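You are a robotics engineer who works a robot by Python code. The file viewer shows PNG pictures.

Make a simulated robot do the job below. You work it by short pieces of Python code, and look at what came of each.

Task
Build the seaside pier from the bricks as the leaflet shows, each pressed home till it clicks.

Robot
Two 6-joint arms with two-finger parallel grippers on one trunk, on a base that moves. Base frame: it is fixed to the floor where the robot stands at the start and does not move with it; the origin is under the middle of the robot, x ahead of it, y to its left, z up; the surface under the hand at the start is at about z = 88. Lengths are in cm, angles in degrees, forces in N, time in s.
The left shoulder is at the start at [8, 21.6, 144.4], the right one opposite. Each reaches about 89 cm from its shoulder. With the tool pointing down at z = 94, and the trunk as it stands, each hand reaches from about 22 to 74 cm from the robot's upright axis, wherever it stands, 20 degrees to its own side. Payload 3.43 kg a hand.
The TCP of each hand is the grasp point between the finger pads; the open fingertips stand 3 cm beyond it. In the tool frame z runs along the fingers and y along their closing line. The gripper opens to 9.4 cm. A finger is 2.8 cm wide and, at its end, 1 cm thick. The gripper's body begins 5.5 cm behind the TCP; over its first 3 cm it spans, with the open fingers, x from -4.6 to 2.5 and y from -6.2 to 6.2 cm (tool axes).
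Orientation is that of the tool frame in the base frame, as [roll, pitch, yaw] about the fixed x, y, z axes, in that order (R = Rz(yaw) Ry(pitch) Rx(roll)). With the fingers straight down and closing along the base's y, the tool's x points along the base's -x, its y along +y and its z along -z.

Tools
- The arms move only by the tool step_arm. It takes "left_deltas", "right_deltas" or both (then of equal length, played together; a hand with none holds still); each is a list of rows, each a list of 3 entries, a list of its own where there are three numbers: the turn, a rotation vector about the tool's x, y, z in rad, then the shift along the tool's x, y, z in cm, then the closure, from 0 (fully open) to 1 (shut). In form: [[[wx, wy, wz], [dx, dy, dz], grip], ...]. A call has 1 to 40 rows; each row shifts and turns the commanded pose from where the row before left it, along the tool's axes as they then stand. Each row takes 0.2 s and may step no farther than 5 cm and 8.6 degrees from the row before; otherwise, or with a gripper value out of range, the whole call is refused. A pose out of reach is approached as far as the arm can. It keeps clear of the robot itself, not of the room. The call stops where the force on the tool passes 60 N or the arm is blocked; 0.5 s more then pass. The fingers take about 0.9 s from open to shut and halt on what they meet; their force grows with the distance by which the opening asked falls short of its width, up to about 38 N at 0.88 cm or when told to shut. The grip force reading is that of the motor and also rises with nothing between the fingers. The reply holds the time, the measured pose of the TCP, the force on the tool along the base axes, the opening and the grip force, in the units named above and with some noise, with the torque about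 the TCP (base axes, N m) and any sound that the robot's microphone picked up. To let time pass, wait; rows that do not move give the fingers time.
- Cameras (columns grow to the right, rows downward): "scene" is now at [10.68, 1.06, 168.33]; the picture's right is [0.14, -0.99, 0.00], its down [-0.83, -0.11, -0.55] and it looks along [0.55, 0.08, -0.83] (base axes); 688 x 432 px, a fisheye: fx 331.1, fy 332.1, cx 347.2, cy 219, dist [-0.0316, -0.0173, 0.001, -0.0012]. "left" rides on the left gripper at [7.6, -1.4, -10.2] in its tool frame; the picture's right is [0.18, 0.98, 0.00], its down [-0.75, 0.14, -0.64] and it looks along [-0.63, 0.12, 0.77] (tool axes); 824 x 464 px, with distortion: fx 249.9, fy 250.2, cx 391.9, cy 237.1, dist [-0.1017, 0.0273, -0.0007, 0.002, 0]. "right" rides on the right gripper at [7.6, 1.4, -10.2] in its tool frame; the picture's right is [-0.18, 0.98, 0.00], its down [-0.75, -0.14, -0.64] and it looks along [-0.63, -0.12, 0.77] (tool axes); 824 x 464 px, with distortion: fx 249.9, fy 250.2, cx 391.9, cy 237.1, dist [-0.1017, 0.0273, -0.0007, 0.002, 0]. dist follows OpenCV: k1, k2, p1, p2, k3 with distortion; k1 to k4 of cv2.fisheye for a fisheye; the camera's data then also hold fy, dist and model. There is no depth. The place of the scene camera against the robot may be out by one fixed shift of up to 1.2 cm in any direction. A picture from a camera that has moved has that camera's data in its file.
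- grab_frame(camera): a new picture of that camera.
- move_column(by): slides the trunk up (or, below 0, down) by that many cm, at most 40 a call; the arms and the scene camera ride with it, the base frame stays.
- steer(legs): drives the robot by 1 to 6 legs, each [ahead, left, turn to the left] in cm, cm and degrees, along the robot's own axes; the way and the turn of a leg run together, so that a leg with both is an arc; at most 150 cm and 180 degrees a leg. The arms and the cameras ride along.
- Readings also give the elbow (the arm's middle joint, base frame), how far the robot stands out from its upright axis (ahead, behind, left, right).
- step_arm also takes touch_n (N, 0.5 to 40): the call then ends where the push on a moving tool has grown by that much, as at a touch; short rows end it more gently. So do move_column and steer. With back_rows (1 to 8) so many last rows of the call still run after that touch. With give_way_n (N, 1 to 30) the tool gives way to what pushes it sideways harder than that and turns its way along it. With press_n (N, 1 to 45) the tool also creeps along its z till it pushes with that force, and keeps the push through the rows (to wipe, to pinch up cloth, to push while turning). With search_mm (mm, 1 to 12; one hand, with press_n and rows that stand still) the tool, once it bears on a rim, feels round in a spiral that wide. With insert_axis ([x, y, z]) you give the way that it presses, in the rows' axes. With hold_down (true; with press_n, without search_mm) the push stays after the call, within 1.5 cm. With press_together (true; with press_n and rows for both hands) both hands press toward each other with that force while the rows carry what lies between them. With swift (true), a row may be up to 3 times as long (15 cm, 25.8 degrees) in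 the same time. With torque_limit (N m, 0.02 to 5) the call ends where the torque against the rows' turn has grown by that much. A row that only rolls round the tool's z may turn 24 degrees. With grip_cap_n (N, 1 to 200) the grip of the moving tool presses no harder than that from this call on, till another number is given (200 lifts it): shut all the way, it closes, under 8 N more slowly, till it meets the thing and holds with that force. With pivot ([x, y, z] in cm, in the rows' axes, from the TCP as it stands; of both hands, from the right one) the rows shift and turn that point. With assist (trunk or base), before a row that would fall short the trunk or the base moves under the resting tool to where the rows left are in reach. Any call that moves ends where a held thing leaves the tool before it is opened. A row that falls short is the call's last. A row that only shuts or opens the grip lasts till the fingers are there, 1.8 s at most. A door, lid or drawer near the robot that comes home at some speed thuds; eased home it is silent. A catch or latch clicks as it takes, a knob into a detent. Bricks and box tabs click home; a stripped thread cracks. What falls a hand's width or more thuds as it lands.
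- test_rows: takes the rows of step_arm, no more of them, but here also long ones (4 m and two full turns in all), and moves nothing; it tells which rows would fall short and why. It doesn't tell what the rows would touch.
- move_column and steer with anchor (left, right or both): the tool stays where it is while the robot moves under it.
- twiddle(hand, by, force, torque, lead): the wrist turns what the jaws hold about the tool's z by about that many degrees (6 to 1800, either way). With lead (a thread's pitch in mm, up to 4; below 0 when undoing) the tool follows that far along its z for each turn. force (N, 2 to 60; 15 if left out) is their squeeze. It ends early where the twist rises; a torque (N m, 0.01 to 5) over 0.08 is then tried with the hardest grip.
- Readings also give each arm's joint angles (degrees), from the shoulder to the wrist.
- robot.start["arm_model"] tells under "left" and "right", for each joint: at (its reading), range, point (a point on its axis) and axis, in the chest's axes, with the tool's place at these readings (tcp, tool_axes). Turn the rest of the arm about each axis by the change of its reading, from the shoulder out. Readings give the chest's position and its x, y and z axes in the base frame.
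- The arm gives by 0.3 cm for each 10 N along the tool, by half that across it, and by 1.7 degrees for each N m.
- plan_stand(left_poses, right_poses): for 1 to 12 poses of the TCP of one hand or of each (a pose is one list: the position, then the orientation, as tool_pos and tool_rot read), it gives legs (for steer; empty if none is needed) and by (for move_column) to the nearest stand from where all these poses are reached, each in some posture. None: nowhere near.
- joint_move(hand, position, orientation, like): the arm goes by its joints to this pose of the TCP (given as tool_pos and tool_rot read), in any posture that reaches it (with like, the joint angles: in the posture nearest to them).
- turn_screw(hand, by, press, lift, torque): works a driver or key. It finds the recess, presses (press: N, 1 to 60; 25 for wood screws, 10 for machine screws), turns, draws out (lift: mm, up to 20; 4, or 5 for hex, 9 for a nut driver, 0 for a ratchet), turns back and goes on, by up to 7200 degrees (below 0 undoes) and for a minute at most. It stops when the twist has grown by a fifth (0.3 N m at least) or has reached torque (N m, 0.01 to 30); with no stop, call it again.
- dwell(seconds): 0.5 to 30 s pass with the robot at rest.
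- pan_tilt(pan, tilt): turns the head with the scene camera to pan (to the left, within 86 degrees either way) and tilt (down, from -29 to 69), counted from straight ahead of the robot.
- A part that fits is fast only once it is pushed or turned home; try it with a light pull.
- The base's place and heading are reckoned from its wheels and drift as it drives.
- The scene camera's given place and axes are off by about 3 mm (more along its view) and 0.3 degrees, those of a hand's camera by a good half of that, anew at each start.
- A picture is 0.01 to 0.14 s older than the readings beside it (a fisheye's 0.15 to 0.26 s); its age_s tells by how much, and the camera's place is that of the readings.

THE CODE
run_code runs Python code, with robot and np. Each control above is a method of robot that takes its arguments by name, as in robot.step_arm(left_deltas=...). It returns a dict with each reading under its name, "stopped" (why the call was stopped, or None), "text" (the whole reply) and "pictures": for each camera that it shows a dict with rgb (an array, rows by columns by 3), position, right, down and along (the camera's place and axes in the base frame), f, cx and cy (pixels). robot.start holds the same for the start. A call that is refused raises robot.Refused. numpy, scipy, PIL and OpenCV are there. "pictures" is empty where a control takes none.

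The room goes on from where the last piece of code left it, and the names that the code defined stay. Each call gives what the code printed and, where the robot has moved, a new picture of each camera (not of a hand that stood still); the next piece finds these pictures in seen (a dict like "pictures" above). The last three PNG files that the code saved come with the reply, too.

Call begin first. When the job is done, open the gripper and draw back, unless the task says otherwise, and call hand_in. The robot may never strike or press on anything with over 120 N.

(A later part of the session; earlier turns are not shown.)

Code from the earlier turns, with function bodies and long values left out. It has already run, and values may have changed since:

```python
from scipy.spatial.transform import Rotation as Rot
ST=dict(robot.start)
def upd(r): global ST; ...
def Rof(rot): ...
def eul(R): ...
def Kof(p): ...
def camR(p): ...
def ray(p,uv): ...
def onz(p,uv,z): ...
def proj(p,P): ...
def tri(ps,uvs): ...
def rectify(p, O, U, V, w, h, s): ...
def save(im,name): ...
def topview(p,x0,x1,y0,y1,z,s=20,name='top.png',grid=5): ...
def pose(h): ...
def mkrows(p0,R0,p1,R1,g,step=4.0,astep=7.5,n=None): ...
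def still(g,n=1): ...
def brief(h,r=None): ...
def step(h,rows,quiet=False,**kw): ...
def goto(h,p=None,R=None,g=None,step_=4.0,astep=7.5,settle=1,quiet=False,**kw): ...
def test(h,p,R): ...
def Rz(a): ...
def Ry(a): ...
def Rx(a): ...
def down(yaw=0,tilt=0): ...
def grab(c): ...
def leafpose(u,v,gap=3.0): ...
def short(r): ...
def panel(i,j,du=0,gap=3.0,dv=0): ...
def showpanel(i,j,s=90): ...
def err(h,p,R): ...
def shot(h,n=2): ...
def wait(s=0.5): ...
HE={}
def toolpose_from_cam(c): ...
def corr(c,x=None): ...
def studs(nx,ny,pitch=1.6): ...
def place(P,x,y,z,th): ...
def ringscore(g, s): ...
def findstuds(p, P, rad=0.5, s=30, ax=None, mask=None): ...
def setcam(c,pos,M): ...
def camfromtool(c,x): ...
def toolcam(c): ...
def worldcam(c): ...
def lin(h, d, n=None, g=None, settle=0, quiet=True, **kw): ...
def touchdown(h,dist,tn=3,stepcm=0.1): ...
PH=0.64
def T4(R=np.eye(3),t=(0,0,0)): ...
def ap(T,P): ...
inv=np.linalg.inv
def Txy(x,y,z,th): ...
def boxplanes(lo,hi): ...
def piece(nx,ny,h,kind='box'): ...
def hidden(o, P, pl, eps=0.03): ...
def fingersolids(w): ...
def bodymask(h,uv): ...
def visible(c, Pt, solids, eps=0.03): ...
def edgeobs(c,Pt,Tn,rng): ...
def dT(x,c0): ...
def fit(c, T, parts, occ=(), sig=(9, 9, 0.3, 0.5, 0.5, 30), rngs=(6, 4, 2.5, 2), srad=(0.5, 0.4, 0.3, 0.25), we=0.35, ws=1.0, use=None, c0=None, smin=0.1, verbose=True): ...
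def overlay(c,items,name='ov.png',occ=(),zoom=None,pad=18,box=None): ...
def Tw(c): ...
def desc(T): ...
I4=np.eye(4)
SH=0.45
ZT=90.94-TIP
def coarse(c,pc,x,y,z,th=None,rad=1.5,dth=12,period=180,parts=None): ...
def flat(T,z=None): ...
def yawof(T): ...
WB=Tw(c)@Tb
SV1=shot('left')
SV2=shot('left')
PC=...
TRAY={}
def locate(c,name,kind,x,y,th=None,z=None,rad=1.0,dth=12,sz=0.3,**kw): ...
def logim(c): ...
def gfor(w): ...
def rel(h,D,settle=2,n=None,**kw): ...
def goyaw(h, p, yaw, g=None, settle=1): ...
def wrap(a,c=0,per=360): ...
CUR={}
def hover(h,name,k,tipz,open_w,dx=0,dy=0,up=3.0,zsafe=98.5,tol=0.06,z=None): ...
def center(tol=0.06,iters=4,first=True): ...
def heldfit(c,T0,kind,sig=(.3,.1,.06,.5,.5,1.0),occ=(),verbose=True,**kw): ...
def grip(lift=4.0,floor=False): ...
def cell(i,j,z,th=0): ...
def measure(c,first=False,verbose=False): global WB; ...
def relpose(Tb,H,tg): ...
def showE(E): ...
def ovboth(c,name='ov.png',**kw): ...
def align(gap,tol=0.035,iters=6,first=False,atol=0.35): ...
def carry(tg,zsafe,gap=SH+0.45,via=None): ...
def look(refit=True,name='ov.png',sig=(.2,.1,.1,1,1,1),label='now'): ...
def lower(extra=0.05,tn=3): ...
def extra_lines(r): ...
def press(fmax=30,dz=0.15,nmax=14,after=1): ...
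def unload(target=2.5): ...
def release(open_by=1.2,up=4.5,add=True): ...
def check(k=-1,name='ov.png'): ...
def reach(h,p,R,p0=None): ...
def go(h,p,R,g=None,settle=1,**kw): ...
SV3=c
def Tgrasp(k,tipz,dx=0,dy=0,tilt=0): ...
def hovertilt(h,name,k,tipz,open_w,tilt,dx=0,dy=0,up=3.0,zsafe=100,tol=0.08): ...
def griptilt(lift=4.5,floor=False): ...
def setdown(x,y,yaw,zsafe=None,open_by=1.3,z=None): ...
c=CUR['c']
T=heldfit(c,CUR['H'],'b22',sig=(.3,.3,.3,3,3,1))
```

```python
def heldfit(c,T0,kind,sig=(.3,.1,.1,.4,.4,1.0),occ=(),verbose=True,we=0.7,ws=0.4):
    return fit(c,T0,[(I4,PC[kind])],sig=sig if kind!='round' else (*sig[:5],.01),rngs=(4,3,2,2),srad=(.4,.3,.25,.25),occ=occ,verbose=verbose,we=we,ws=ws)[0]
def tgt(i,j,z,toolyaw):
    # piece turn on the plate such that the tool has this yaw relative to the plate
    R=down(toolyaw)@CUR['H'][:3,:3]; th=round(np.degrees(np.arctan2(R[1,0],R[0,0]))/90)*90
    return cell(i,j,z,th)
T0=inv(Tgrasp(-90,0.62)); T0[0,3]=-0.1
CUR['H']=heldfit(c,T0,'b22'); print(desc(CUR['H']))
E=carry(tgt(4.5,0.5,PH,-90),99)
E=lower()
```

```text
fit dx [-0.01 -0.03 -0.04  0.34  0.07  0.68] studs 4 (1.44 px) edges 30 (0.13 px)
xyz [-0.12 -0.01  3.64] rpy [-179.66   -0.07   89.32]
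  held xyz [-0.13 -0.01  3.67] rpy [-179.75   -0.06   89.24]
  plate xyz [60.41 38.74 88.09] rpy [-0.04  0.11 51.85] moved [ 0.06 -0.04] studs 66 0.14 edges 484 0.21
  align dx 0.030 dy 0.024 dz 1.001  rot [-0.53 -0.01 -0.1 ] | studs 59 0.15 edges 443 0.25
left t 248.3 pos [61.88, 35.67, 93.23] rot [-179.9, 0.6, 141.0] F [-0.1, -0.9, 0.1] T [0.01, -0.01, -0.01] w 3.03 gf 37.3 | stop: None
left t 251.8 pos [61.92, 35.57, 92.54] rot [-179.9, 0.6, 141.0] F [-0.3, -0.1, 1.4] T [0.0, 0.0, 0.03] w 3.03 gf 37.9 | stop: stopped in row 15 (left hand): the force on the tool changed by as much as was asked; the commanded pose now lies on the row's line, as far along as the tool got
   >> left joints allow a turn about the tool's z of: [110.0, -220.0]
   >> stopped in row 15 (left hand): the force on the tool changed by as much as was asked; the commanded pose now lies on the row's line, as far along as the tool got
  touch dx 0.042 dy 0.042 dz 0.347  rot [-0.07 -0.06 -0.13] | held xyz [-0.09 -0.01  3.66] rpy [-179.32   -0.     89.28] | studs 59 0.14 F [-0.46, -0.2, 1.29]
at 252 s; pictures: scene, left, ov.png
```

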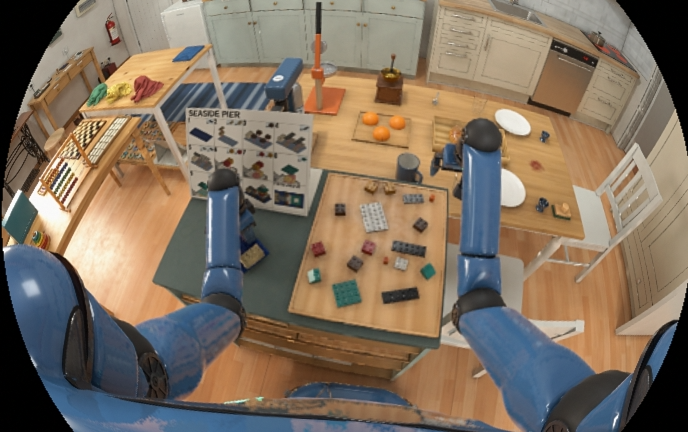

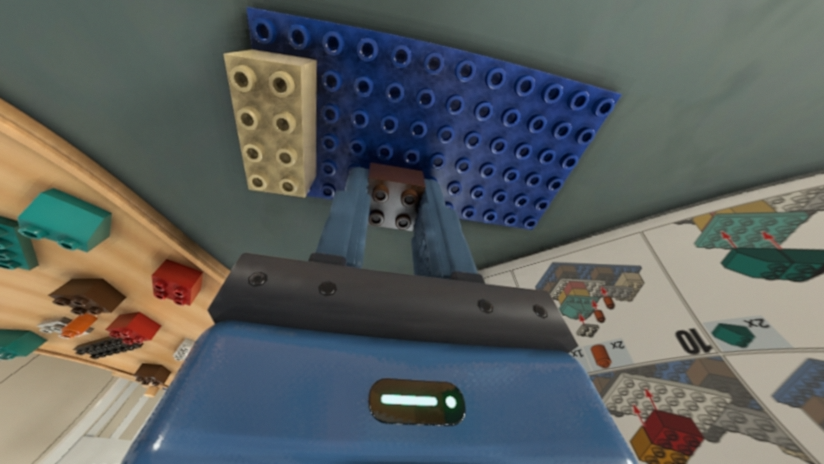

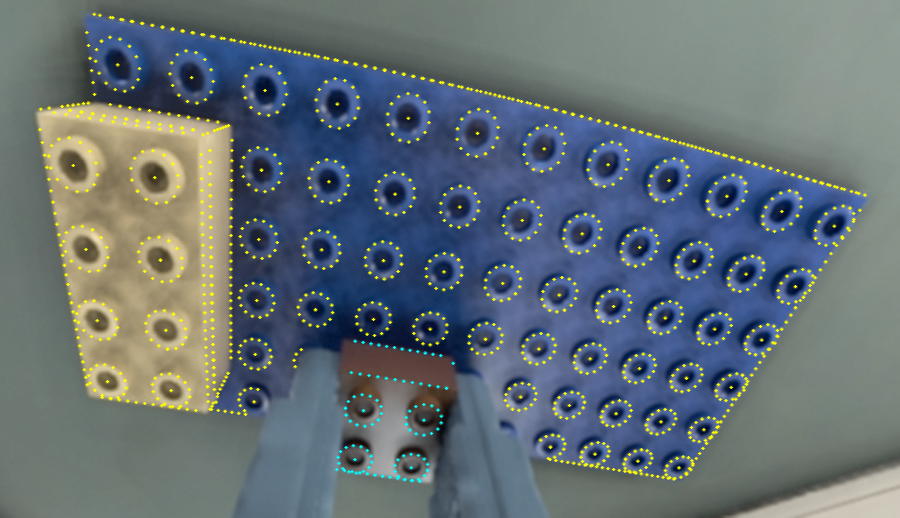

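```python
n=press(fmax=24,dz=0.18,nmax=12); E=look(name=None)
assert n>0 and abs(E[2,3])<0.12
release(up=5)
hover('left','brown3',0,0.8,4.4,zsafe=99)
H=grip()
```

```text
z 92.54 F [-0.75, 0.21, 2.9] T [0.05, 0.02, -0.03] w 3.03 
   z 92.54 F [-0.99, -0.24, 7.13] T [0.02, 0.05, 0.01] w 3.03 
   z 92.53 F [-1.55, -0.07, 10.61] T [0.03, 0.11, -0.02] w 3.03 
   z 92.53 F [-1.78, -0.54, 14.36] T [0.05, 0.16, -0.05] w 3.03 
   z 92.53 F [-2.64, -0.15, 17.71] T [0.08, 0.15, 0.02] w 3.03 
   z 92.53 F [-3.08, -0.33, 20.13] T [0.05, 0.22, 0.02] w 3.03 
   z 92.53 F [-3.5, -0.31, 23.76] T [0.05, 0.24, 0.02] w 3.03 
   z 92.53 F [-3.82, -0.21, 27.41] T [0.09, 0.26, 0.03] w 3.03 
  now dx 0.034 dy 0.047 dz 0.354  rot [ 0.37 -0.66 -0.05] | held xyz [-0.08 -0.01  3.65] rpy [-178.94    0.2    89.28] | studs 59 0.15 F [-3.82, -0.21, 27.41]
Traceback (most recent call last):
  File "code46", line 3, in <module>
    assert n>0 and abs(E[2,3])<0.12
           ^^^^^^^^^^^^^^^^^^^^^^^^
AssertionError
at 258 s; pictures: scene, right
```

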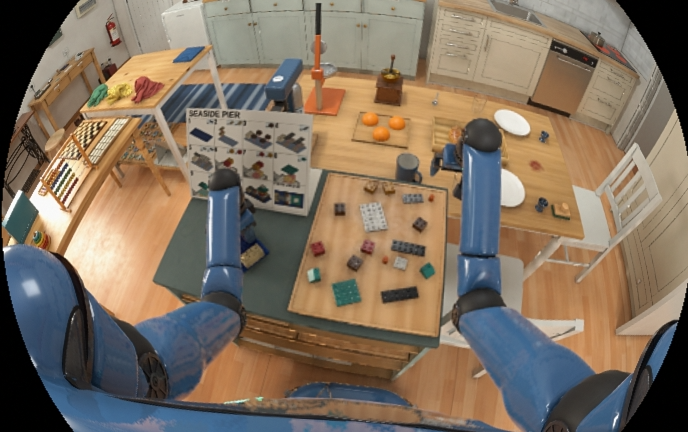

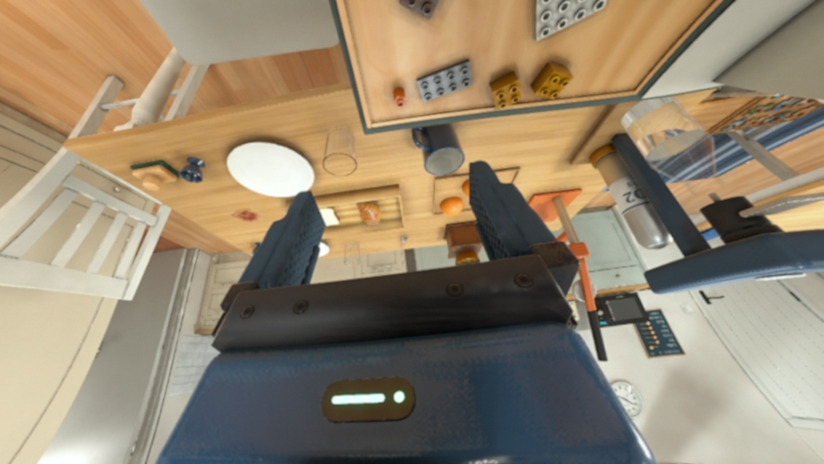

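```python
unload(); lin('left',[0,0,0.35],n=2,settle=2); wait()
E=look(name=None,sig=(.2,.1,.05,.5,.5,.7))
def nudge(goal=(0,0),dz=0.0,gain=0.8,yaw=True):
    # shift the held piece toward goal (target axes)
    h=CUR['h']; E=CUR['E']; A=(CUR['Tb']@CUR['tg'])[:3,:3]
    d=A@np.array([gain*(goal[0]-E[0,3]),gain*(goal[1]-E[1,3]),dz]); a=np.degrees(np.arctan2(E[1,0],E[0,0]))
    rv=A@np.array([0,0,-np.radians(a)*0.7]) if (yaw and abs(a)>0.35 and CUR['kind']!='round') else np.zeros(3)
    R=Rot.from_rotvec(rv).as_matrix(); pt=CUR['H'][:3,3]
    rel(h,T4(R,pt+d-R@pt),settle=3)
    c=shot(h); Tb=measure(c); E=relpose(Tb,CUR['H'],CUR['tg']); CUR.update(c=c,E=E)
    print('  nudge',showE(E),'F',ST[h+'_mean force'],ST[h+'_tool_pos']); return E
for k in range(8):
    E=nudge(gain=0.7)
    if np.hypot(*E[:2,3])<0.025: break
```

```text
unloaded [-0.68, -0.32, 2.51] [61.95, 35.56, 92.53]
  now dx -0.011 dy 0.083 dz 0.639  rot [ 0.37 -0.28 -0.1 ] | held xyz [-0.07 -0.02  3.64] rpy [-178.88    0.21   89.27] | studs 59 0.16 F [0.03, -0.06, 0.29]
  nudge dx -0.010 dy 0.077 dz 0.640  rot [ 0.37 -0.3  -0.11] F [-0.24, 0.46, 0.19] [61.84, 35.63, 92.9]
  nudge dx 0.084 dy -0.010 dz 0.610  rot [ 0.35 -0.29 -0.11] F [0.12, 0.1, -0.2] [61.95, 35.68, 92.91]
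  nudge dx -0.026 dy -0.036 dz 0.609  rot [ 0.35 -0.29 -0.11] F [0.06, 0.11, 0.05] [61.81, 35.64, 92.86]
  nudge dx -0.029 dy -0.036 dz 0.622  rot [ 0.35 -0.29 -0.11] F [-0.14, -0.06, -0.2] [61.8, 35.64, 92.87]
  nudge dx -0.030 dy -0.034 dz 0.618  rot [ 0.36 -0.3  -0.11] F [0.03, 0.07, -0.22] [61.8, 35.64, 92.87]
  nudge dx 0.060 dy 0.020 dz 0.581  rot [ 0.37 -0.29 -0.12] F [-0.18, 0.1, -0.14] [61.83, 35.69, 92.77]
  nudge dx 0.001 dy 0.076 dz 0.591  rot [ 0.36 -0.29 -0.11] F [-0.19, -0.15, 0.11] [61.91, 35.67, 92.75]
  nudge dx -0.026 dy -0.036 dz 0.547  rot [ 0.36 -0.3  -0.11] F [-0.26, 0.0, -0.04] [61.8, 35.46, 92.81]
at 271 s; pictures: scene, right
```

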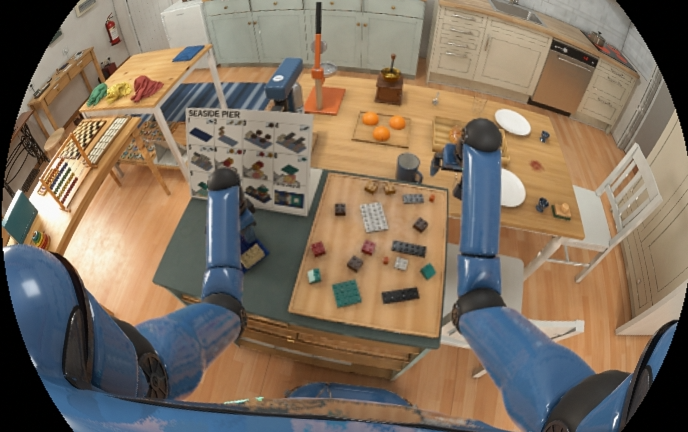

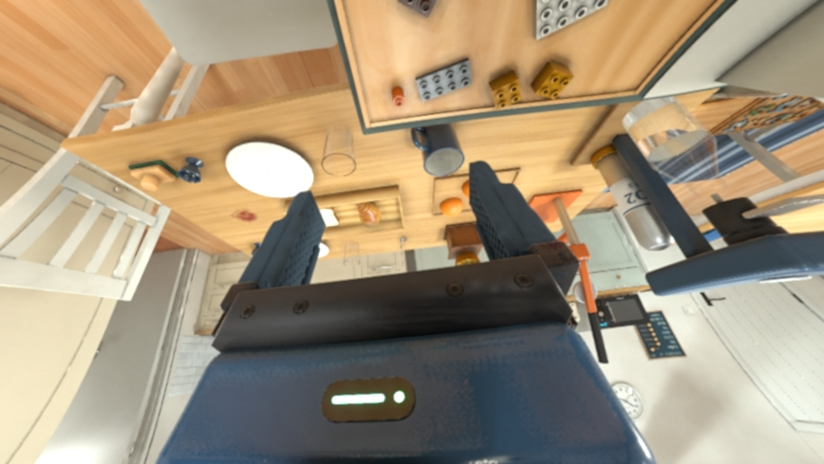

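```python
E=lower()
n=press(fmax=8,dz=0.15,nmax=5); E=look()
```

```text
left t 273.0 pos [61.69, 35.52, 92.55] rot [-179.9, 0.5, 141.1] F [-0.1, 0.1, 0.8] T [-0.02, -0.02, 0.05] w 3.03 gf 37.5 | stop: stopped in row 8 (left hand): the force on the tool changed by as much as was asked; the commanded pose now lies on the row's line, as far along as the tool got
   >> left joints allow a turn about the tool's z of: [110.0, -220.0]
   >> stopped in row 8 (left hand): the force on the tool changed by as much as was asked; the commanded pose now lies on the row's line, as far along as the tool got
  touch dx -0.012 dy -0.035 dz 0.282  rot [ 0.33 -0.26  0.05] | held xyz [-0.08 -0.01  3.64] rpy [-178.91    0.21   89.29] | studs 59 0.18 F [0.0, -0.21, 0.93]
   z 92.55 F [-0.38, 0.23, 2.87] T [0.0, 0.04, 0.03] w 3.03 
   z 92.53 F [-0.78, -0.06, 4.55] T [-0.01, 0.0, 0.03] w 3.03 
   z 92.50 F [-1.02, 0.28, 8.04] T [-0.02, 0.08, 0.02] w 3.03 
  now dx -0.007 dy -0.037 dz 0.235  rot [ 0.26 -0.49  0.08] | held xyz [-0.08 -0.01  3.64] rpy [-178.94    0.31   89.28] | studs 59 0.17 F [-1.02, 0.28, 8.04]
at 276 s; pictures: scene, left, ov.png
```

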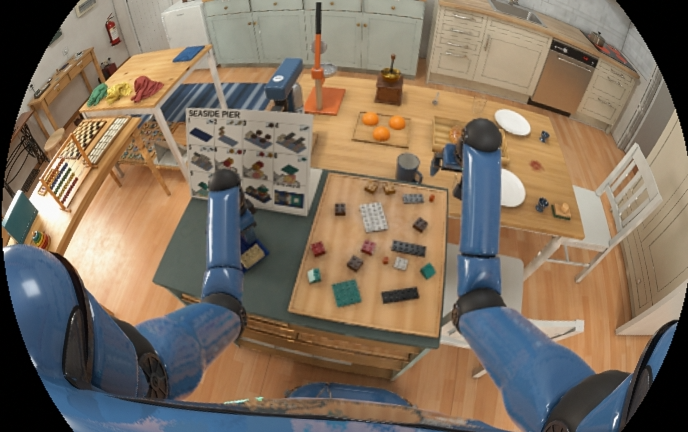

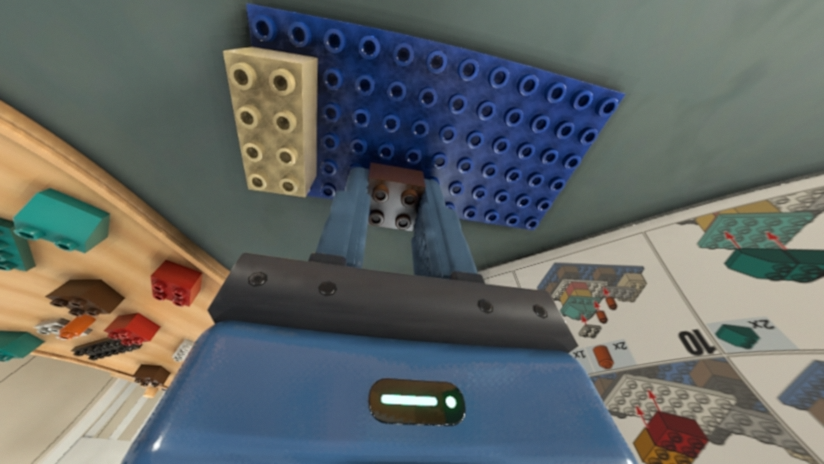

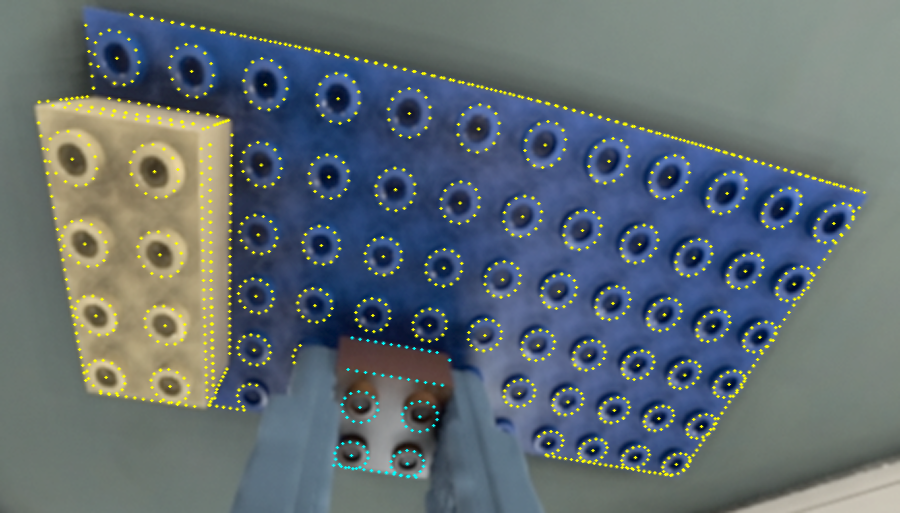

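```python
n=press(fmax=24,dz=0.18,nmax=12); E=look(name=None)
assert n>0 and abs(E[2,3])<0.12
release(up=5)
hover('left','brown3',0,0.8,4.4,zsafe=99)
H=grip()
```

```text
z 92.48 F [-1.3, -0.07, 8.32] T [0.01, 0.07, 0.02] w 3.03 
   z 92.29 F [-1.36, 0.04, 9.88] T [0.0, 0.04, 0.03] w 3.03 ['heard: click']
   z 92.29 F [-1.85, -0.17, 12.59] T [0.02, 0.12, 0.05] w 3.03 
  now dx -0.004 dy -0.053 dz -0.042  rot [ 0.16 -0.55  0.08] | held xyz [-0.09 -0.    3.66] rpy [-179.11    0.34   89.29] | studs 58 0.14 F [-1.85, -0.17, 12.59]
  unloaded [-0.82, -0.11, 2.79] [61.89, 35.55, 92.29]
  opened 4.45 [0.21, -0.17, -0.3] [] []
[] []
  check dx -0.051 dy 0.034 dz 0.122  rot [-0.53  0.49 -0.88] studs 4 | plate xyz [60.37 38.82 88.06] rpy [ 0.19 -0.08 51.74]
brown3 xyz [57.41  3.96 88.98] rpy [  0.02  -0.1  -27.61] score 0.35 0.42
  center err [ 0.07 -0.07  0.04] [-0.32 -0.1   0.51]
  center err [ 0.04  0.01 -0.03] [ 0.17 -0.4  -0.85]
  center err [ 0.04 -0.01 -0.12] [0.07 0.29 1.25]
  center err [ 0.01  0.   -0.02] [-0.18  0.01 -0.77]
   fit dx [ 0.09  0.11 -0.2   0.02  0.26  0.95] studs 4 (0.65 px) edges 83 (0.19 px)
  before shut xyz [-0.08  0.11  3.98] rpy [-179.98   -0.26  179.05]
left t 295.8 pos [57.28, 4.0, 92.91] rot [-179.9, 0.1, 152.1] F [0.5, -0.2, 0.6] T [-0.04, -0.02, -0.01] w 3.03 gf 37.7 | stop: None
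   >> left joints allow a turn about the tool's z of: [160.0, -170.0]
  meanF [0.15, 0.27, 0.32]
   fit dx [ 0.01  0.   -0.15  0.05  0.05  0.05] studs 4 (1.12 px) edges 43 (0.12 px)
  held xyz [-0.09  0.    4.12] rpy [-179.95   -0.05  179.95] w 3.03 gf 37.7 z prior 3.97
at 298 s; pictures: scene, left, ov.png, held.png
```

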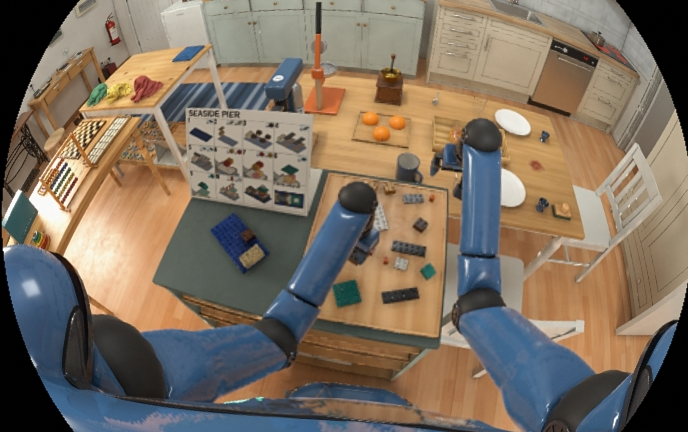

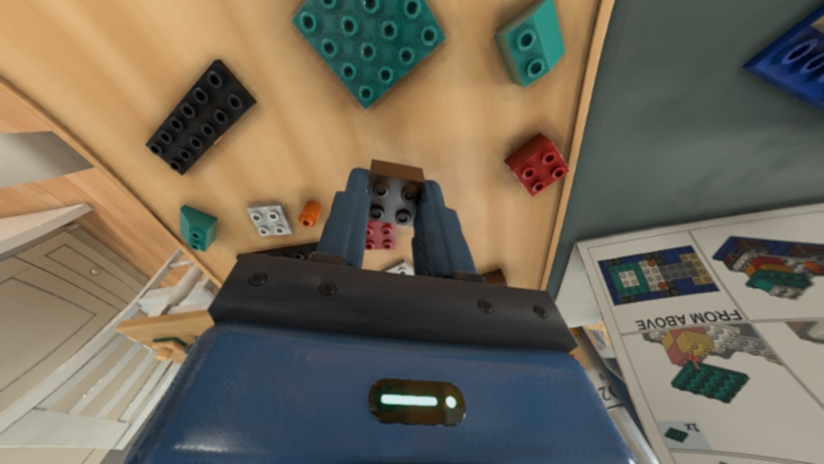

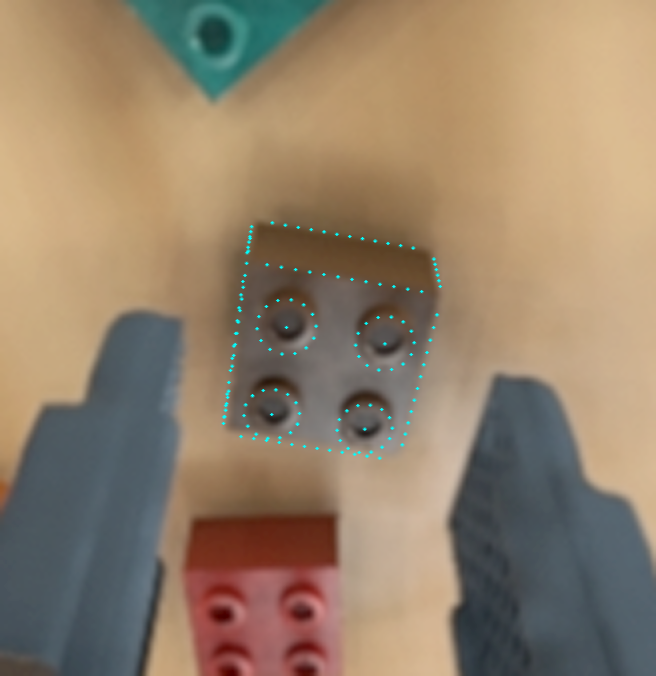

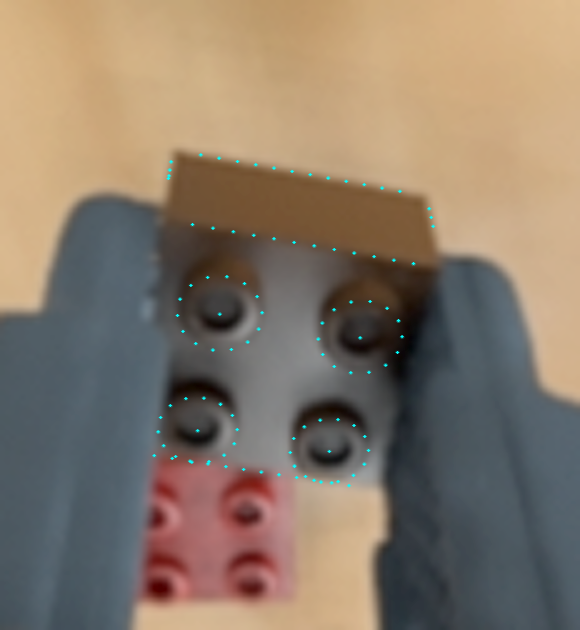

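```python
def dimfit(views,sh,bh):
    global SH
    SH=sh; tot=[];zs=[]
    for c,nx,ny,isb,W in views:
        pc=piece(nx,ny,bh if isb else PH)
        T,info=fit(c,inv(Tw(c))@W,[(I4,pc)],sig=(9,9,.5,.2,.2,30),rngs=(3,2,2),srad=(.3,.25,.25),we=0.5,verbose=False)
        tc=toolcam(c); Pt=ap(T,pc['P']); v=visible(c,Pt,[(T,pc['pl'])]); eo,en,eg=edgeobs(c,Pt[v],pc['Tn'][v]@T[:3,:3].T,2)
        e=((proj(tc,Pt[v])-eo)*en).sum(1)[eg>1]; tot.append((np.sqrt(np.mean(np.minimum(e**2,1))),info['srms'])); zs.append((Tw(c)@T)[2,3])
    return np.mean(tot,0),np.mean(zs)
V=[(SV1,4,2,True,Txy(68.49,11.08,88.8,73.7)),(SV1,2,2,True,Txy(74.39,10.63,88.8,9.7)),(SV1,2,2,True,TRAY['red1'][1]),(SV1,2,2,True,TRAY['red2'][1]),(SV2,2,2,False,TRAY['whiteS'][1]),(SV2,4,4,False,TRAY['green'][1]),(SV2,2,2,True,Txy(58.07,8.82,88.83,-7.3)),(SV3,2,2,True,TRAY['yellow1'][1]),(SV3,2,2,True,TRAY['yellow2'][1]),(SV3,4,2,False,TRAY['grey'][1])]
for bh in (1.8,1.92,2.0):
    for sh in (0.3,0.35,0.4,0.45,0.5):
        m,z=dimfit(V,sh,bh); print(bh,sh,np.round(m,3).tolist(),round(z,2))
SH=0.45
```

```text
1.8 0.3 [0.585, 0.529] 88.82
1.8 0.35 [0.577, 0.306] 88.8
1.8 0.4 [0.494, 0.254] 88.77
1.8 0.45 [0.431, 0.213] 88.74
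1.8 0.5 [0.406, 0.212] 88.7
1.92 0.3 [0.629, 0.318] 88.77
1.92 0.35 [0.547, 0.294] 88.72
1.92 0.4 [0.459, 0.252] 88.68
1.92 0.45 [0.403, 0.221] 88.63
1.92 0.5 [0.391, 0.232] 88.58
2.0 0.3 [0.604, 0.315] 88.7
2.0 0.35 [0.534, 0.3] 88.64
2.0 0.4 [0.458, 0.256] 88.6
2.0 0.45 [0.415, 0.229] 88.56
2.0 0.5 [0.411, 0.241] 88.51
at 298 s; pictures: none, as the robot has not moved
```

```python
def heldfit(c,T0,kind,sig=(.3,.1,.02,.4,.4,1.0),occ=(),verbose=True,we=0.7,ws=0.4):
    return fit(c,T0,[(I4,PC[kind])],sig=sig if kind!='round' else (*sig[:5],.01),rngs=(4,3,2,2),srad=(.4,.3,.25,.25),occ=occ,verbose=verbose,we=we,ws=ws)[0]
def carry(tg,zsafe,gap=SH+0.4):
    h=CUR['h']; CUR['tg']=tg
    Tt=flat(WB,ZT)@tg@T4(t=[0,0,gap])@inv(CUR['H']); R=Tt[:3,:3]; yaw=wrap(np.degrees(np.arctan2(R[1,0],R[0,0]))+180)
    p0,R_=pose(h); y0=wrap(np.degrees(np.arctan2(R_[1,0],R_[0,0]))+180)
    if p0[2]<zsafe-.3: goyaw(h,[p0[0],p0[1],zsafe],y0,settle=0)
    goyaw(h,[*Tt[:2,3],zsafe],yaw,settle=2); wait()
    c=shot(h); CUR['H']=heldfit(c,CUR['H'],CUR['kind'],sig=(.2,.1,.01,.2,.2,.7),verbose=False); print('  held',desc(CUR['H']))
    W0=WB.copy(); measure(c,True); i=CUR['info']; print('  plate',desc(WB),'moved',WB[:2,3]-W0[:2,3],'studs %d %.2f edges %d %.2f'%(i['ns'],i['srms'],i['ne'],i['erms']))
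    if np.linalg.norm(WB[:2,3]-W0[:2,3])>0.5 or i['srms']>0.5 or i['erms']>0.7: ovboth(c); raise RuntimeError('check the plate')
    r=rel(h,CUR['Tb']@tg@T4(t=[0,0,gap])@inv(CUR['H']),touch_n=4)
    if r['stopped']: raise RuntimeError('touched on the way down')
    E=align(gap,tol=0.06,iters=4,atol=0.45); ovboth(CUR['c']); return E
def touch():
    h=CUR['h']; d=CUR['E'][2,3]+0.05
    r=lin(h,[0,0,-d],n=int(np.ceil(d/0.05)),touch_n=2.5); ex=[l for l in extra_lines(r) if 'stopped in row' not in l]
    if ex: print(ex)
    wait(); return look(refit=False,name=None,label='touch' if r['stopped'] else 'NO TOUCH')
def depthfix(dz0=0.39):
    D=dz0-CUR['E'][2,3]
    if abs(D)>0.28: print('  depth off by',D); return
    H=CUR['H'].copy(); o=HE[CUR['h']][0]; pt=H[:3,3]+[0.8,0,-0.5]; v=(o-pt)/abs((o-pt)[2]); H[:3,3]+=v*D*[1,0.5,1]; CUR['H']=H
    CUR['E']=relpose(CUR['Tb'],H,CUR['tg']); print('  depth-fixed',showE(CUR['E']))
def seat(nst,tries=5,fix=True,tol=0.055,goals=None):
    h=CUR['h']; A=inv(CUR['H'])[:3,:3]
    goals=goals or [(0,0),(0,0),(0.05,0),(-0.05,0),(0,0.05),(0,-0.05)]; gi=0
    for t in range(tries*2):
        goal=(A@np.array([*goals[gi],0]))[:2]
        E=touch()
        if t==0 and fix: depthfix(); E=CUR['E']
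        if np.hypot(*(E[:2,3]-goal))<tol or E[2,3]<0.3:
            z0=E[2,3]; n=press(fmax=6.5,dz=0.15,nmax=5,after=0); E=look(refit=False,name=None)
            if n or E[2,3]<min(z0-0.05,0.34) or E[2,3]<0.29:
                if not n: n=press(fmax=3.3*nst+8,dz=0.18,nmax=20)
                E=look(refit=False); return n
            gi+=1; unload()
            if gi>=tries: break
            goal=(A@np.array([*goals[gi],0]))[:2]
        lin(h,[0,0,0.3],n=2,settle=2); E=look(refit=False,name=None,label='lifted')
        for k in range(6):
            if np.hypot(*(E[:2,3]-goal))<0.035: break
            E=nudge(goal,gain=0.7,dz=max(0,0.55-E[2,3]))
    return 0
T0=inv(Tgrasp(0,0.8)); T0[0,3]=-0.08; T0[2,3]=3.97
CUR['H']=heldfit(CUR['c'],T0,'b22'); print(desc(CUR['H']))
E=carry(tgt(9.5,0.5,PH,-90),99.5)
n=seat(4); print('clicks',n)
```

```text
320  rot [-0.11  0.01 -0.42] | held xyz [ 0.01 -0.    3.9 ] rpy [-179.92    0.01 -179.86] | studs 53 0.22 F [-0.56, -1.06, 9.19]
  unloaded [0.56, -0.21, 2.73] [66.92, 41.71, 92.81]
  lifted dx 0.020 dy -0.016 dz 0.309  rot [-0.52  0.44 -0.41] | held xyz [ 0.01 -0.    3.9 ] rpy [-179.92    0.01 -179.86] | studs 53 0.22 F [0.18, 0.0, -0.68]
  nudge dx 0.020 dy -0.016 dz 0.325  rot [-1.15  1.04 -0.41] F [-0.09, 0.13, -0.82] [66.87, 41.78, 93.3]
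  nudge dx 0.019 dy -0.016 dz 0.333  rot [-1.45  1.28 -0.42] F [0.24, -0.07, -0.58] [66.77, 41.83, 93.34]
  nudge dx 0.018 dy -0.015 dz 0.347  rot [-1.99  1.76 -0.43] F [0.14, -0.16, -0.21] [66.73, 41.88, 93.66]
  nudge dx 0.018 dy -0.015 dz 0.366  rot [-2.7   2.03 -0.42] F [0.03, -0.05, -0.79] [66.62, 41.8, 93.88]
  nudge dx 0.019 dy -0.014 dz 0.384  rot [-3.29  2.25 -0.41] F [0.38, -0.08, -0.88] [66.53, 42.03, 94.18]
  nudge dx 0.016 dy -0.013 dz 0.393  rot [-3.72  2.39 -0.43] F [-0.05, -0.04, -0.66] [66.64, 41.94, 94.31]
  NO TOUCH dx 0.018 dy -0.013 dz 0.374  rot [-2.87  1.4  -0.46] | held xyz [ 0.01 -0.    3.9 ] rpy [-179.92    0.01 -179.86] | studs 53 0.20 F [0.05, 0.29, 0.06]
  lifted dx 0.019 dy -0.013 dz 0.392  rot [-3.54  1.57 -0.44] | held xyz [ 0.01 -0.    3.9 ] rpy [-179.92    0.01 -179.86] | studs 53 0.21 F [-0.15, 0.11, -0.79]
  nudge dx 0.019 dy -0.013 dz 0.400  rot [-3.86  1.61 -0.41] F [-0.22, -0.05, -0.56] [66.58, 41.96, 94.24]
  nudge dx 0.019 dy -0.012 dz 0.423  rot [-4.37  1.7  -0.41] F [-0.38, 0.0, -0.42] [66.49, 42.06, 94.42]
  nudge dx 0.022 dy -0.013 dz 0.431  rot [-4.82  1.79 -0.36] F [0.25, 0.48, -0.54] [66.54, 42.1, 94.56]
  nudge dx 0.016 dy -0.008 dz 0.460  rot [-4.95  1.76 -0.47] F [0.41, 0.05, -0.37] [66.42, 42.03, 94.62]
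  nudge dx 0.018 dy -0.008 dz 0.484  rot [-5.35  1.75 -0.32] F [0.14, 0.08, -0.46] [66.49, 41.99, 94.76]
  nudge dx 0.022 dy -0.010 dz 0.450  rot [-5.65  1.95 -0.34] F [0.03, 0.29, -0.59] [66.34, 42.07, 94.68]
  NO TOUCH dx 0.019 dy -0.011 dz 0.413  rot [-4.1   1.6  -0.45] | held xyz [ 0.01 -0.    3.9 ] rpy [-179.92    0.01 -179.86] | studs 54 0.23 F [-0.38, 0.21, -0.19]
  lifted dx 0.019 dy -0.010 dz 0.442  rot [-4.77  1.73 -0.42] | held xyz [ 0.01 -0.    3.9 ] rpy [-179.92    0.01 -179.86] | studs 54 0.23 F [0.14, -0.1, -0.46]
  nudge dx 0.015 dy -0.008 dz 0.533  rot [-4.89  1.46 -0.41] F [0.22, 0.05, -0.28] [66.37, 42.08, 94.67]
  nudge dx 0.021 dy -0.011 dz 0.451  rot [-5.39  1.82 -0.35] F [0.24, 0.13, -0.51] [66.29, 42.22, 94.68]
  nudge dx 0.021 dy -0.008 dz 0.476  rot [-6.08  1.73 -0.29] F [-0.13, -0.27, -0.27] [66.33, 42.32, 94.77]
  nudge dx -0.261 dy -0.422 dz 1.974  rot [-1.35  1.05  0.25] F [0.22, -0.08, -0.8] [66.21, 42.24, 94.92]
  nudge dx 0.020 dy -0.008 dz 0.477  rot [-6.36  1.77 -0.32] F [0.23, 0.14, -0.57] [66.4, 42.53, 94.9]
  nudge dx 0.005 dy 0.002 dz 0.683  rot [-5.21  0.76 -0.1 ] F [-0.36, 0.07, -0.17] [66.39, 42.53, 94.93]
  NO TOUCH dx 0.019 dy -0.012 dz 0.420  rot [-3.88  0.65 -0.44] | held xyz [ 0.01 -0.    3.9 ] rpy [-179.92    0.01 -179.86] | studs 53 0.22 F [-0.49, -0.24, -0.68]
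  lifted dx 0.020 dy -0.010 dz 0.447  rot [-4.68  0.81 -0.43] | held xyz [ 0.01 -0.    3.9 ] rpy [-179.92    0.01 -179.86] | studs 54 0.22 F [0.28, 0.01, -0.4]
  nudge dx -0.110 dy -0.054 dz 1.756  rot [-2.57 -1.33 -0.98] F [-0.01, 0.27, -1.1] [66.4, 42.37, 94.6]
  nudge dx 0.022 dy -0.008 dz 0.464  rot [-5.22  0.59 -0.21] F [0.09, 0.26, -0.43] [66.45, 42.4, 94.59]
  nudge dx 0.022 dy -0.011 dz 0.477  rot [-5.68  0.5  -0.31] F [-0.02, -0.53, -0.26] [66.5, 42.38, 94.71]
  nudge dx 0.020 dy -0.010 dz 0.475  rot [-5.86  0.51 -0.45] F [-0.26, -0.08, -0.19] [66.24, 42.56, 94.81]
  nudge dx 0.018 dy -0.007 dz 0.505  rot [-6.04  0.41 -0.47] F [-0.34, 0.26, -0.5] [66.44, 42.63, 94.88]
  nudge dx 0.020 dy -0.007 dz 0.504  rot [-6.28  0.31 -0.28] F [0.18, -0.2, -0.38] [66.31, 42.63, 94.86]
  NO TOUCH dx 0.022 dy -0.012 dz 0.449  rot [-4.7  -0.36 -0.4 ] | held xyz [ 0.01 -0.    3.9 ] rpy [-179.92    0.01 -179.86] | studs 53 0.22 F [-0.17, -0.09, -0.52]
  lifted dx 0.019 dy -0.010 dz 0.480  rot [-5.87 -0.66 -0.47] | held xyz [ 0.01 -0.    3.9 ] rpy [-179.92    0.01 -179.86] | studs 53 0.27 F [0.15, -0.41, 0.01]
  nudge dx 0.024 dy -0.007 dz 0.491  rot [-6.02 -0.69 -0.19] F [-0.1, -0.11, -0.9] [66.23, 42.58, 94.64]
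  nudge dx 0.019 dy -0.008 dz 0.499  rot [-6.26 -0.75 -0.52] F [0.08, 0.17, -0.35] [66.17, 42.67, 94.69]
  nudge dx 0.018 dy -0.007 dz 0.505  rot [-6.25 -0.75 -0.51] F [-0.15, 0.13, -0.5] [66.17, 42.67, 94.69]
  nudge dx 0.019 dy -0.007 dz 0.503  rot [-6.43 -0.73 -0.45] F [-0.11, 0.17, -0.17] [66.12, 42.82, 94.71]
  nudge dx -0.027 dy 0.003 dz 1.247  rot [-3.52 -0.81  0.03] F [-0.1, 0.19, -0.59] [66.04, 42.76, 94.88]
  NO TOUCH dx 0.158 dy -0.095 dz 1.048  rot [-0.28 -0.73 -0.61] | held xyz [ 0.01 -0.    3.9 ] rpy [-179.92    0.01 -179.86] | studs 53 0.21 F [-0.32, 0.03, -0.42]
  lifted dx 0.133 dy -0.112 dz 1.319  rot [-0.32 -0.7  -0.61] | held xyz [ 0.01 -0.    3.9 ] rpy [-179.92    0.01 -179.86] | studs 53 0.18 F [0.11, 0.19, 0.31]
  nudge dx 0.023 dy 0.011 dz 1.321  rot [-0.29 -0.72 -0.61] F [-0.1, 0.24, 0.23] [65.99, 42.78, 93.86]
  nudge dx -0.064 dy -0.061 dz 1.337  rot [-0.28 -0.69 -0.11] F [-0.06, -0.08, -0.09] [65.93, 42.89, 93.91]
  nudge dx -0.064 dy -0.065 dz 1.338  rot [-0.28 -0.7  -0.11] F [-0.04, -0.04, 0.09] [65.93, 42.89, 93.91]
  nudge dx -0.081 dy 0.048 dz 1.334  rot [-0.32 -0.62 -0.12] F [-0.13, 0.12, 0.15] [65.92, 42.94, 93.87]
  nudge dx -0.082 dy 0.050 dz 1.339  rot [-0.32 -0.62 -0.12] F [-0.06, -0.17, 0.0] [65.92, 42.94, 93.88]
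  nudge dx 0.011 dy -0.013 dz 1.345  rot [-0.34 -0.63 -0.13] F [-0.44, -0.04, -0.05] [65.99, 42.8, 93.85]
  touch dx 0.017 dy -0.013 dz 0.397  rot [-0.3  -0.64 -0.34] | held xyz [ 0.01 -0.    3.9 ] rpy [-179.92    0.01 -179.86] | studs 53 0.21 F [-0.37, -0.01, 0.9]
  lifted dx 0.018 dy -0.015 dz 0.417  rot [-1.11 -0.7  -0.54] | held xyz [ 0.01 -0.    3.9 ] rpy [-179.92    0.01 -179.86] | studs 53 0.24 F [0.35, 0.18, -0.18]
  nudge dx 0.019 dy -0.014 dz 0.425  rot [-1.61 -0.65 -0.44] F [0.18, 0.29, -0.42] [66.05, 42.94, 93.29]
  nudge dx 0.019 dy -0.013 dz 0.449  rot [-2.07 -0.67 -0.36] F [-0.1, -0.27, -0.47] [65.94, 42.99, 93.45]
  nudge dx 0.019 dy -0.013 dz 0.453  rot [-2.53 -0.65 -0.53] F [0.3, 0.14, -0.07] [65.94, 42.92, 93.58]
  nudge dx -0.062 dy -0.079 dz 1.113  rot [-0.42 -0.62  0.02] F [-0.29, 0.01, -0.21] [65.85, 42.97, 93.7]
  nudge dx -0.061 dy -0.010 dz 1.094  rot [-0.42 -0.64  0.03] F [0.11, -0.44, -0.02] [65.89, 43.02, 93.69]
  touch dx 0.017 dy -0.013 dz 0.394  rot [-0.39 -0.61 -0.36] | held xyz [ 0.01 -0.    3.9 ] rpy [-179.92    0.01 -179.86] | studs 53 0.22 F [-0.18, 0.01, 1.21]
  lifted dx 0.017 dy -0.015 dz 0.411  rot [-1.32 -0.62 -0.54] | held xyz [ 0.01 -0.    3.9 ] rpy [-179.92    0.01 -179.86] | studs 53 0.20 F [0.33, -0.08, 0.25]
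  nudge dx 0.016 dy -0.013 dz 0.440  rot [-1.8  -0.84 -0.62] F [-0.06, 0.24, -0.46] [65.8, 42.97, 93.43]
  nudge dx -0.055 dy -0.011 dz 0.935  rot [-0.27 -0.84 -0.29] F [0.0, -0.05, -0.01] [65.75, 43.06, 93.41]
  touch dx 0.018 dy -0.014 dz 0.390  rot [-0.27 -0.77 -0.48] | held xyz [ 0.01 -0.    3.9 ] rpy [-179.92    0.01 -179.86] | studs 53 0.21 F [-0.71, 0.25, 0.76]
  lifted dx 0.016 dy -0.014 dz 0.416  rot [-1.11 -0.88 -0.55] | held xyz [ 0.01 -0.    3.9 ] rpy [-179.92    0.01 -179.86] | studs 53 0.21 F [0.07, -0.05, -0.63]
  nudge dx 0.019 dy -0.014 dz 0.425  rot [-1.63 -0.8  -0.42] F [0.05, -0.18, -0.35] [65.72, 43.2, 93.24]
  nudge dx 0.016 dy -0.013 dz 0.442  rot [-2.07 -0.85 -0.56] F [-0.25, -0.03, -0.13] [65.85, 43.11, 93.42]
  nudge dx 0.021 dy -0.012 dz 0.460  rot [-2.34 -0.84 -0.3 ] F [-0.03, -0.17, -0.21] [65.68, 43.12, 93.53]
  nudge dx -0.017 dy -0.061 dz 1.143  rot [-0.33 -0.83 -0.34] F [0.15, -0.29, -0.07] [65.57, 43.05, 93.66]
  nudge dx -0.040 dy 0.049 dz 1.131  rot [-0.36 -0.81 -0.35] F [-0.1, -0.15, 0.11] [65.69, 43.2, 93.57]
  nudge dx -0.037 dy 0.051 dz 1.131  rot [-0.36 -0.81 -0.36] F [0.03, -0.06, 0.24] [65.69, 43.2, 93.57]
clicks 0
at 408 s; pictures: scene, left, ov.png
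```

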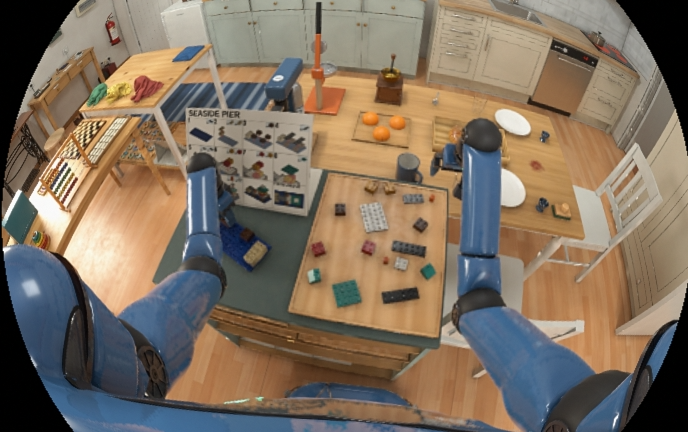

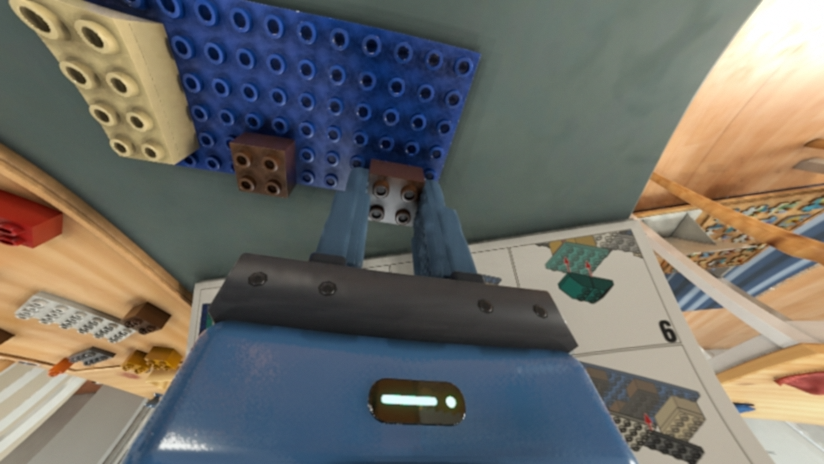

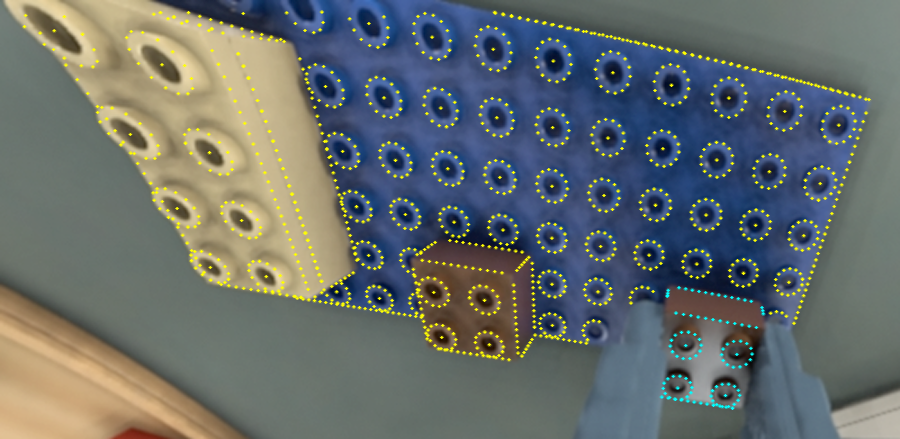

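```python
def fine(goal=(0,0),tol=0.04,iters=6):
    for k in range(iters):
        if np.hypot(*(CUR['E'][:2,3]-goal))<tol: break
        nudge(goal,gain=0.7,dz=float(np.clip(0.7-CUR['E'][2,3],-0.2,0.1)))
def look(refit=False,name='ov.png',sig=(.2,.1,.1,1,1,1),label='now'):
    h=CUR['h']; c=shot(h)
    if refit and CUR.get('H') is not None: CUR['H']=heldfit(c,CUR['H'],CUR['kind'],sig=sig,verbose=False)
    Tb=measure(c); E=relpose(Tb,CUR['H'],CUR['tg']); i=CUR['info']
    print('  '+label,showE(E),'| studs %d %.2f'%(i['ns'],i['srms']),'F',ST.get(h+'_mean force'))
    CUR.update(c=c,E=E)
    if name: ovboth(c,name)
    return E
E=look(name=None); print(desc(WB))
fine(goal=(0.015,-0.012)); E=touch()
if np.hypot(*E[:2,3])<0.06:
    n=press(fmax=22,dz=0.18,nmax=12); E=look()
```

```text
now dx -0.037 dy 0.050 dz 1.131  rot [-0.36 -0.81 -0.36] | studs 54 0.21 F [0.03, -0.06, 0.24]
xyz [60.06 38.75 87.87] rpy [ 0.19 -0.34 64.32]
  nudge dx -0.027 dy -0.063 dz 0.932  rot [-0.35 -0.84  0.16] F [-0.04, -0.04, 0.04] [65.63, 43.18, 93.5]
  nudge dx 0.007 dy -0.039 dz 0.746  rot [-0.35 -0.85  0.16] F [-0.05, 0.26, -0.17] [65.64, 43.11, 93.22]
  touch dx 0.016 dy -0.011 dz 0.406  rot [-0.35 -0.75 -0.26] | studs 53 0.23 F [-0.06, 0.12, 0.91]
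   z 92.93 F [0.14, 0.53, 3.15] T [0.0, 0.04, -0.03] w 3.03 
   z 92.91 F [-0.89, 0.29, 6.42] T [-0.01, 0.0, -0.05] w 3.03 
   z 92.89 F [-0.91, -0.03, 8.33] T [-0.03, 0.04, -0.07] w 3.03 
   z 92.56 F [-0.74, 0.39, 7.69] T [0.01, 0.05, -0.03] w 3.03 ['heard: click']
   z 92.56 F [-1.11, 0.64, 10.12] T [-0.05, 0.11, 0.01] w 3.03 
  now dx 0.022 dy -0.017 dz 0.067  rot [-0.32 -0.73 -0.35] | studs 53 0.21 F [-1.11, 0.64, 10.12]
at 416 s; pictures: scene, left, ov.png
```

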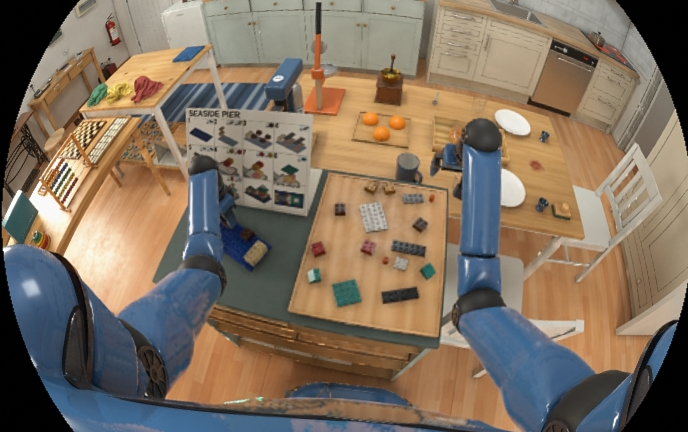

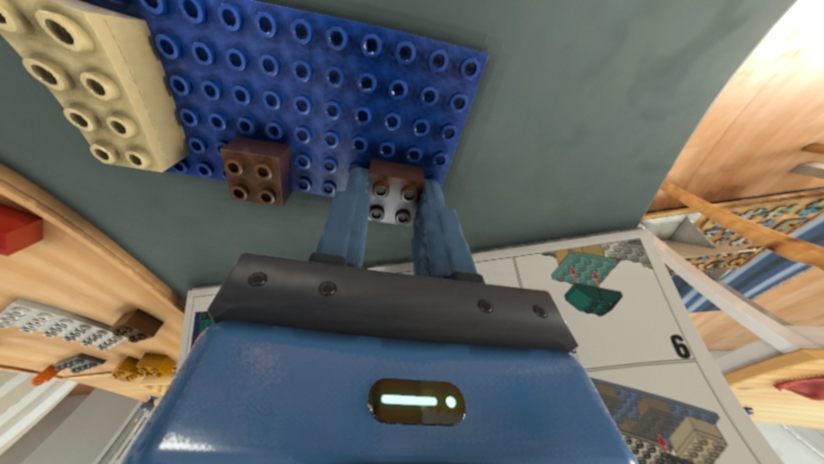

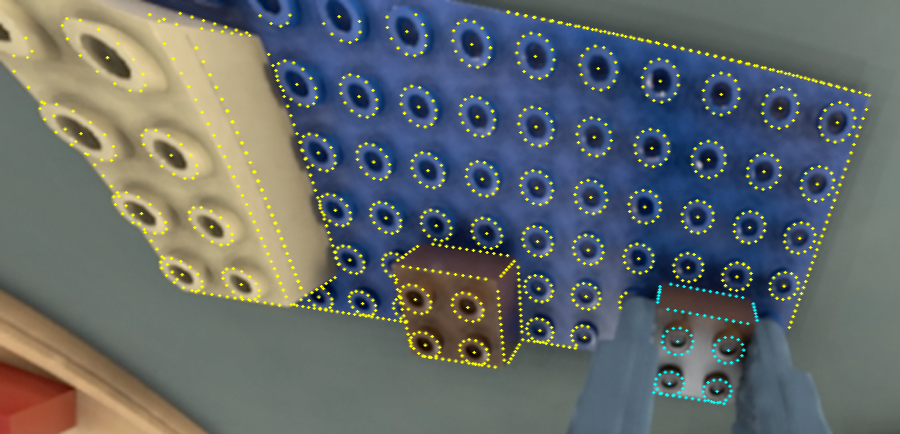

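```python
release(up=5.5)
goyaw('left',[68,16,100],10)
r=upd(robot.move_column(by=-3)); print(ST['trunk travel left (down, up)'],ST['left_tool_pos'])
hover('left','brown1',0,0.8,4.4,zsafe=97)
H=grip()
```

```text
unloaded [-0.47, 0.41, 3.28] [65.67, 43.07, 92.56]
  opened 4.35 [0.29, -0.18, 0.06] [] []
[] []
  check dx -0.035 dy -0.020 dz 0.118  rot [-0.91 -0.43  0.25] studs 4 | plate xyz [59.98 38.67 88.01] rpy [-0.05 -0.13 64.67]
[-74.8, 9.2] [68.04, 15.98, 96.87]
brown1 xyz [74.43 10.56 88.94] rpy [-0.07 -0.06  9.61] score 0.43 0.51
  center err [-0.09  0.1   0.1 ] [ 0.27 -0.06  0.09]
  center err [-0.04 -0.05 -0.03] [-0.26 -0.04 -0.87]
  center err [ 0.03 -0.03  0.  ] [-0.27 -0.12  0.09]
   fit dx [ 0.08 -0.03 -0.16  0.06  0.33 -1.16] studs 4 (0.78 px) edges 80 (0.29 px)
  before shut xyz [-0.07 -0.03  3.93] rpy [-179.94   -0.33 -178.84]
left t 434.0 pos [74.49, 10.59, 92.56] rot [180.0, 0.3, -169.7] F [-0.9, 0.3, 0.6] T [0.03, -0.01, 0.02] w 3.04 gf 38.1 | stop: None
   >> left joints allow a turn about the tool's z of: [190.0, -150.0]
  meanF [-0.15, 0.36, 0.31]
   fit dx [-0.1  -0.01 -0.02 -0.12  0.23  0.43] studs 4 (0.68 px) edges 48 (0.20 px)
  held xyz [ 0.04 -0.01  3.74] rpy [179.88  -0.23 179.57] w 3.04 gf 39.0 z prior 3.72
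at 436 s; pictures: scene, right, left, ov.png, held.png
```

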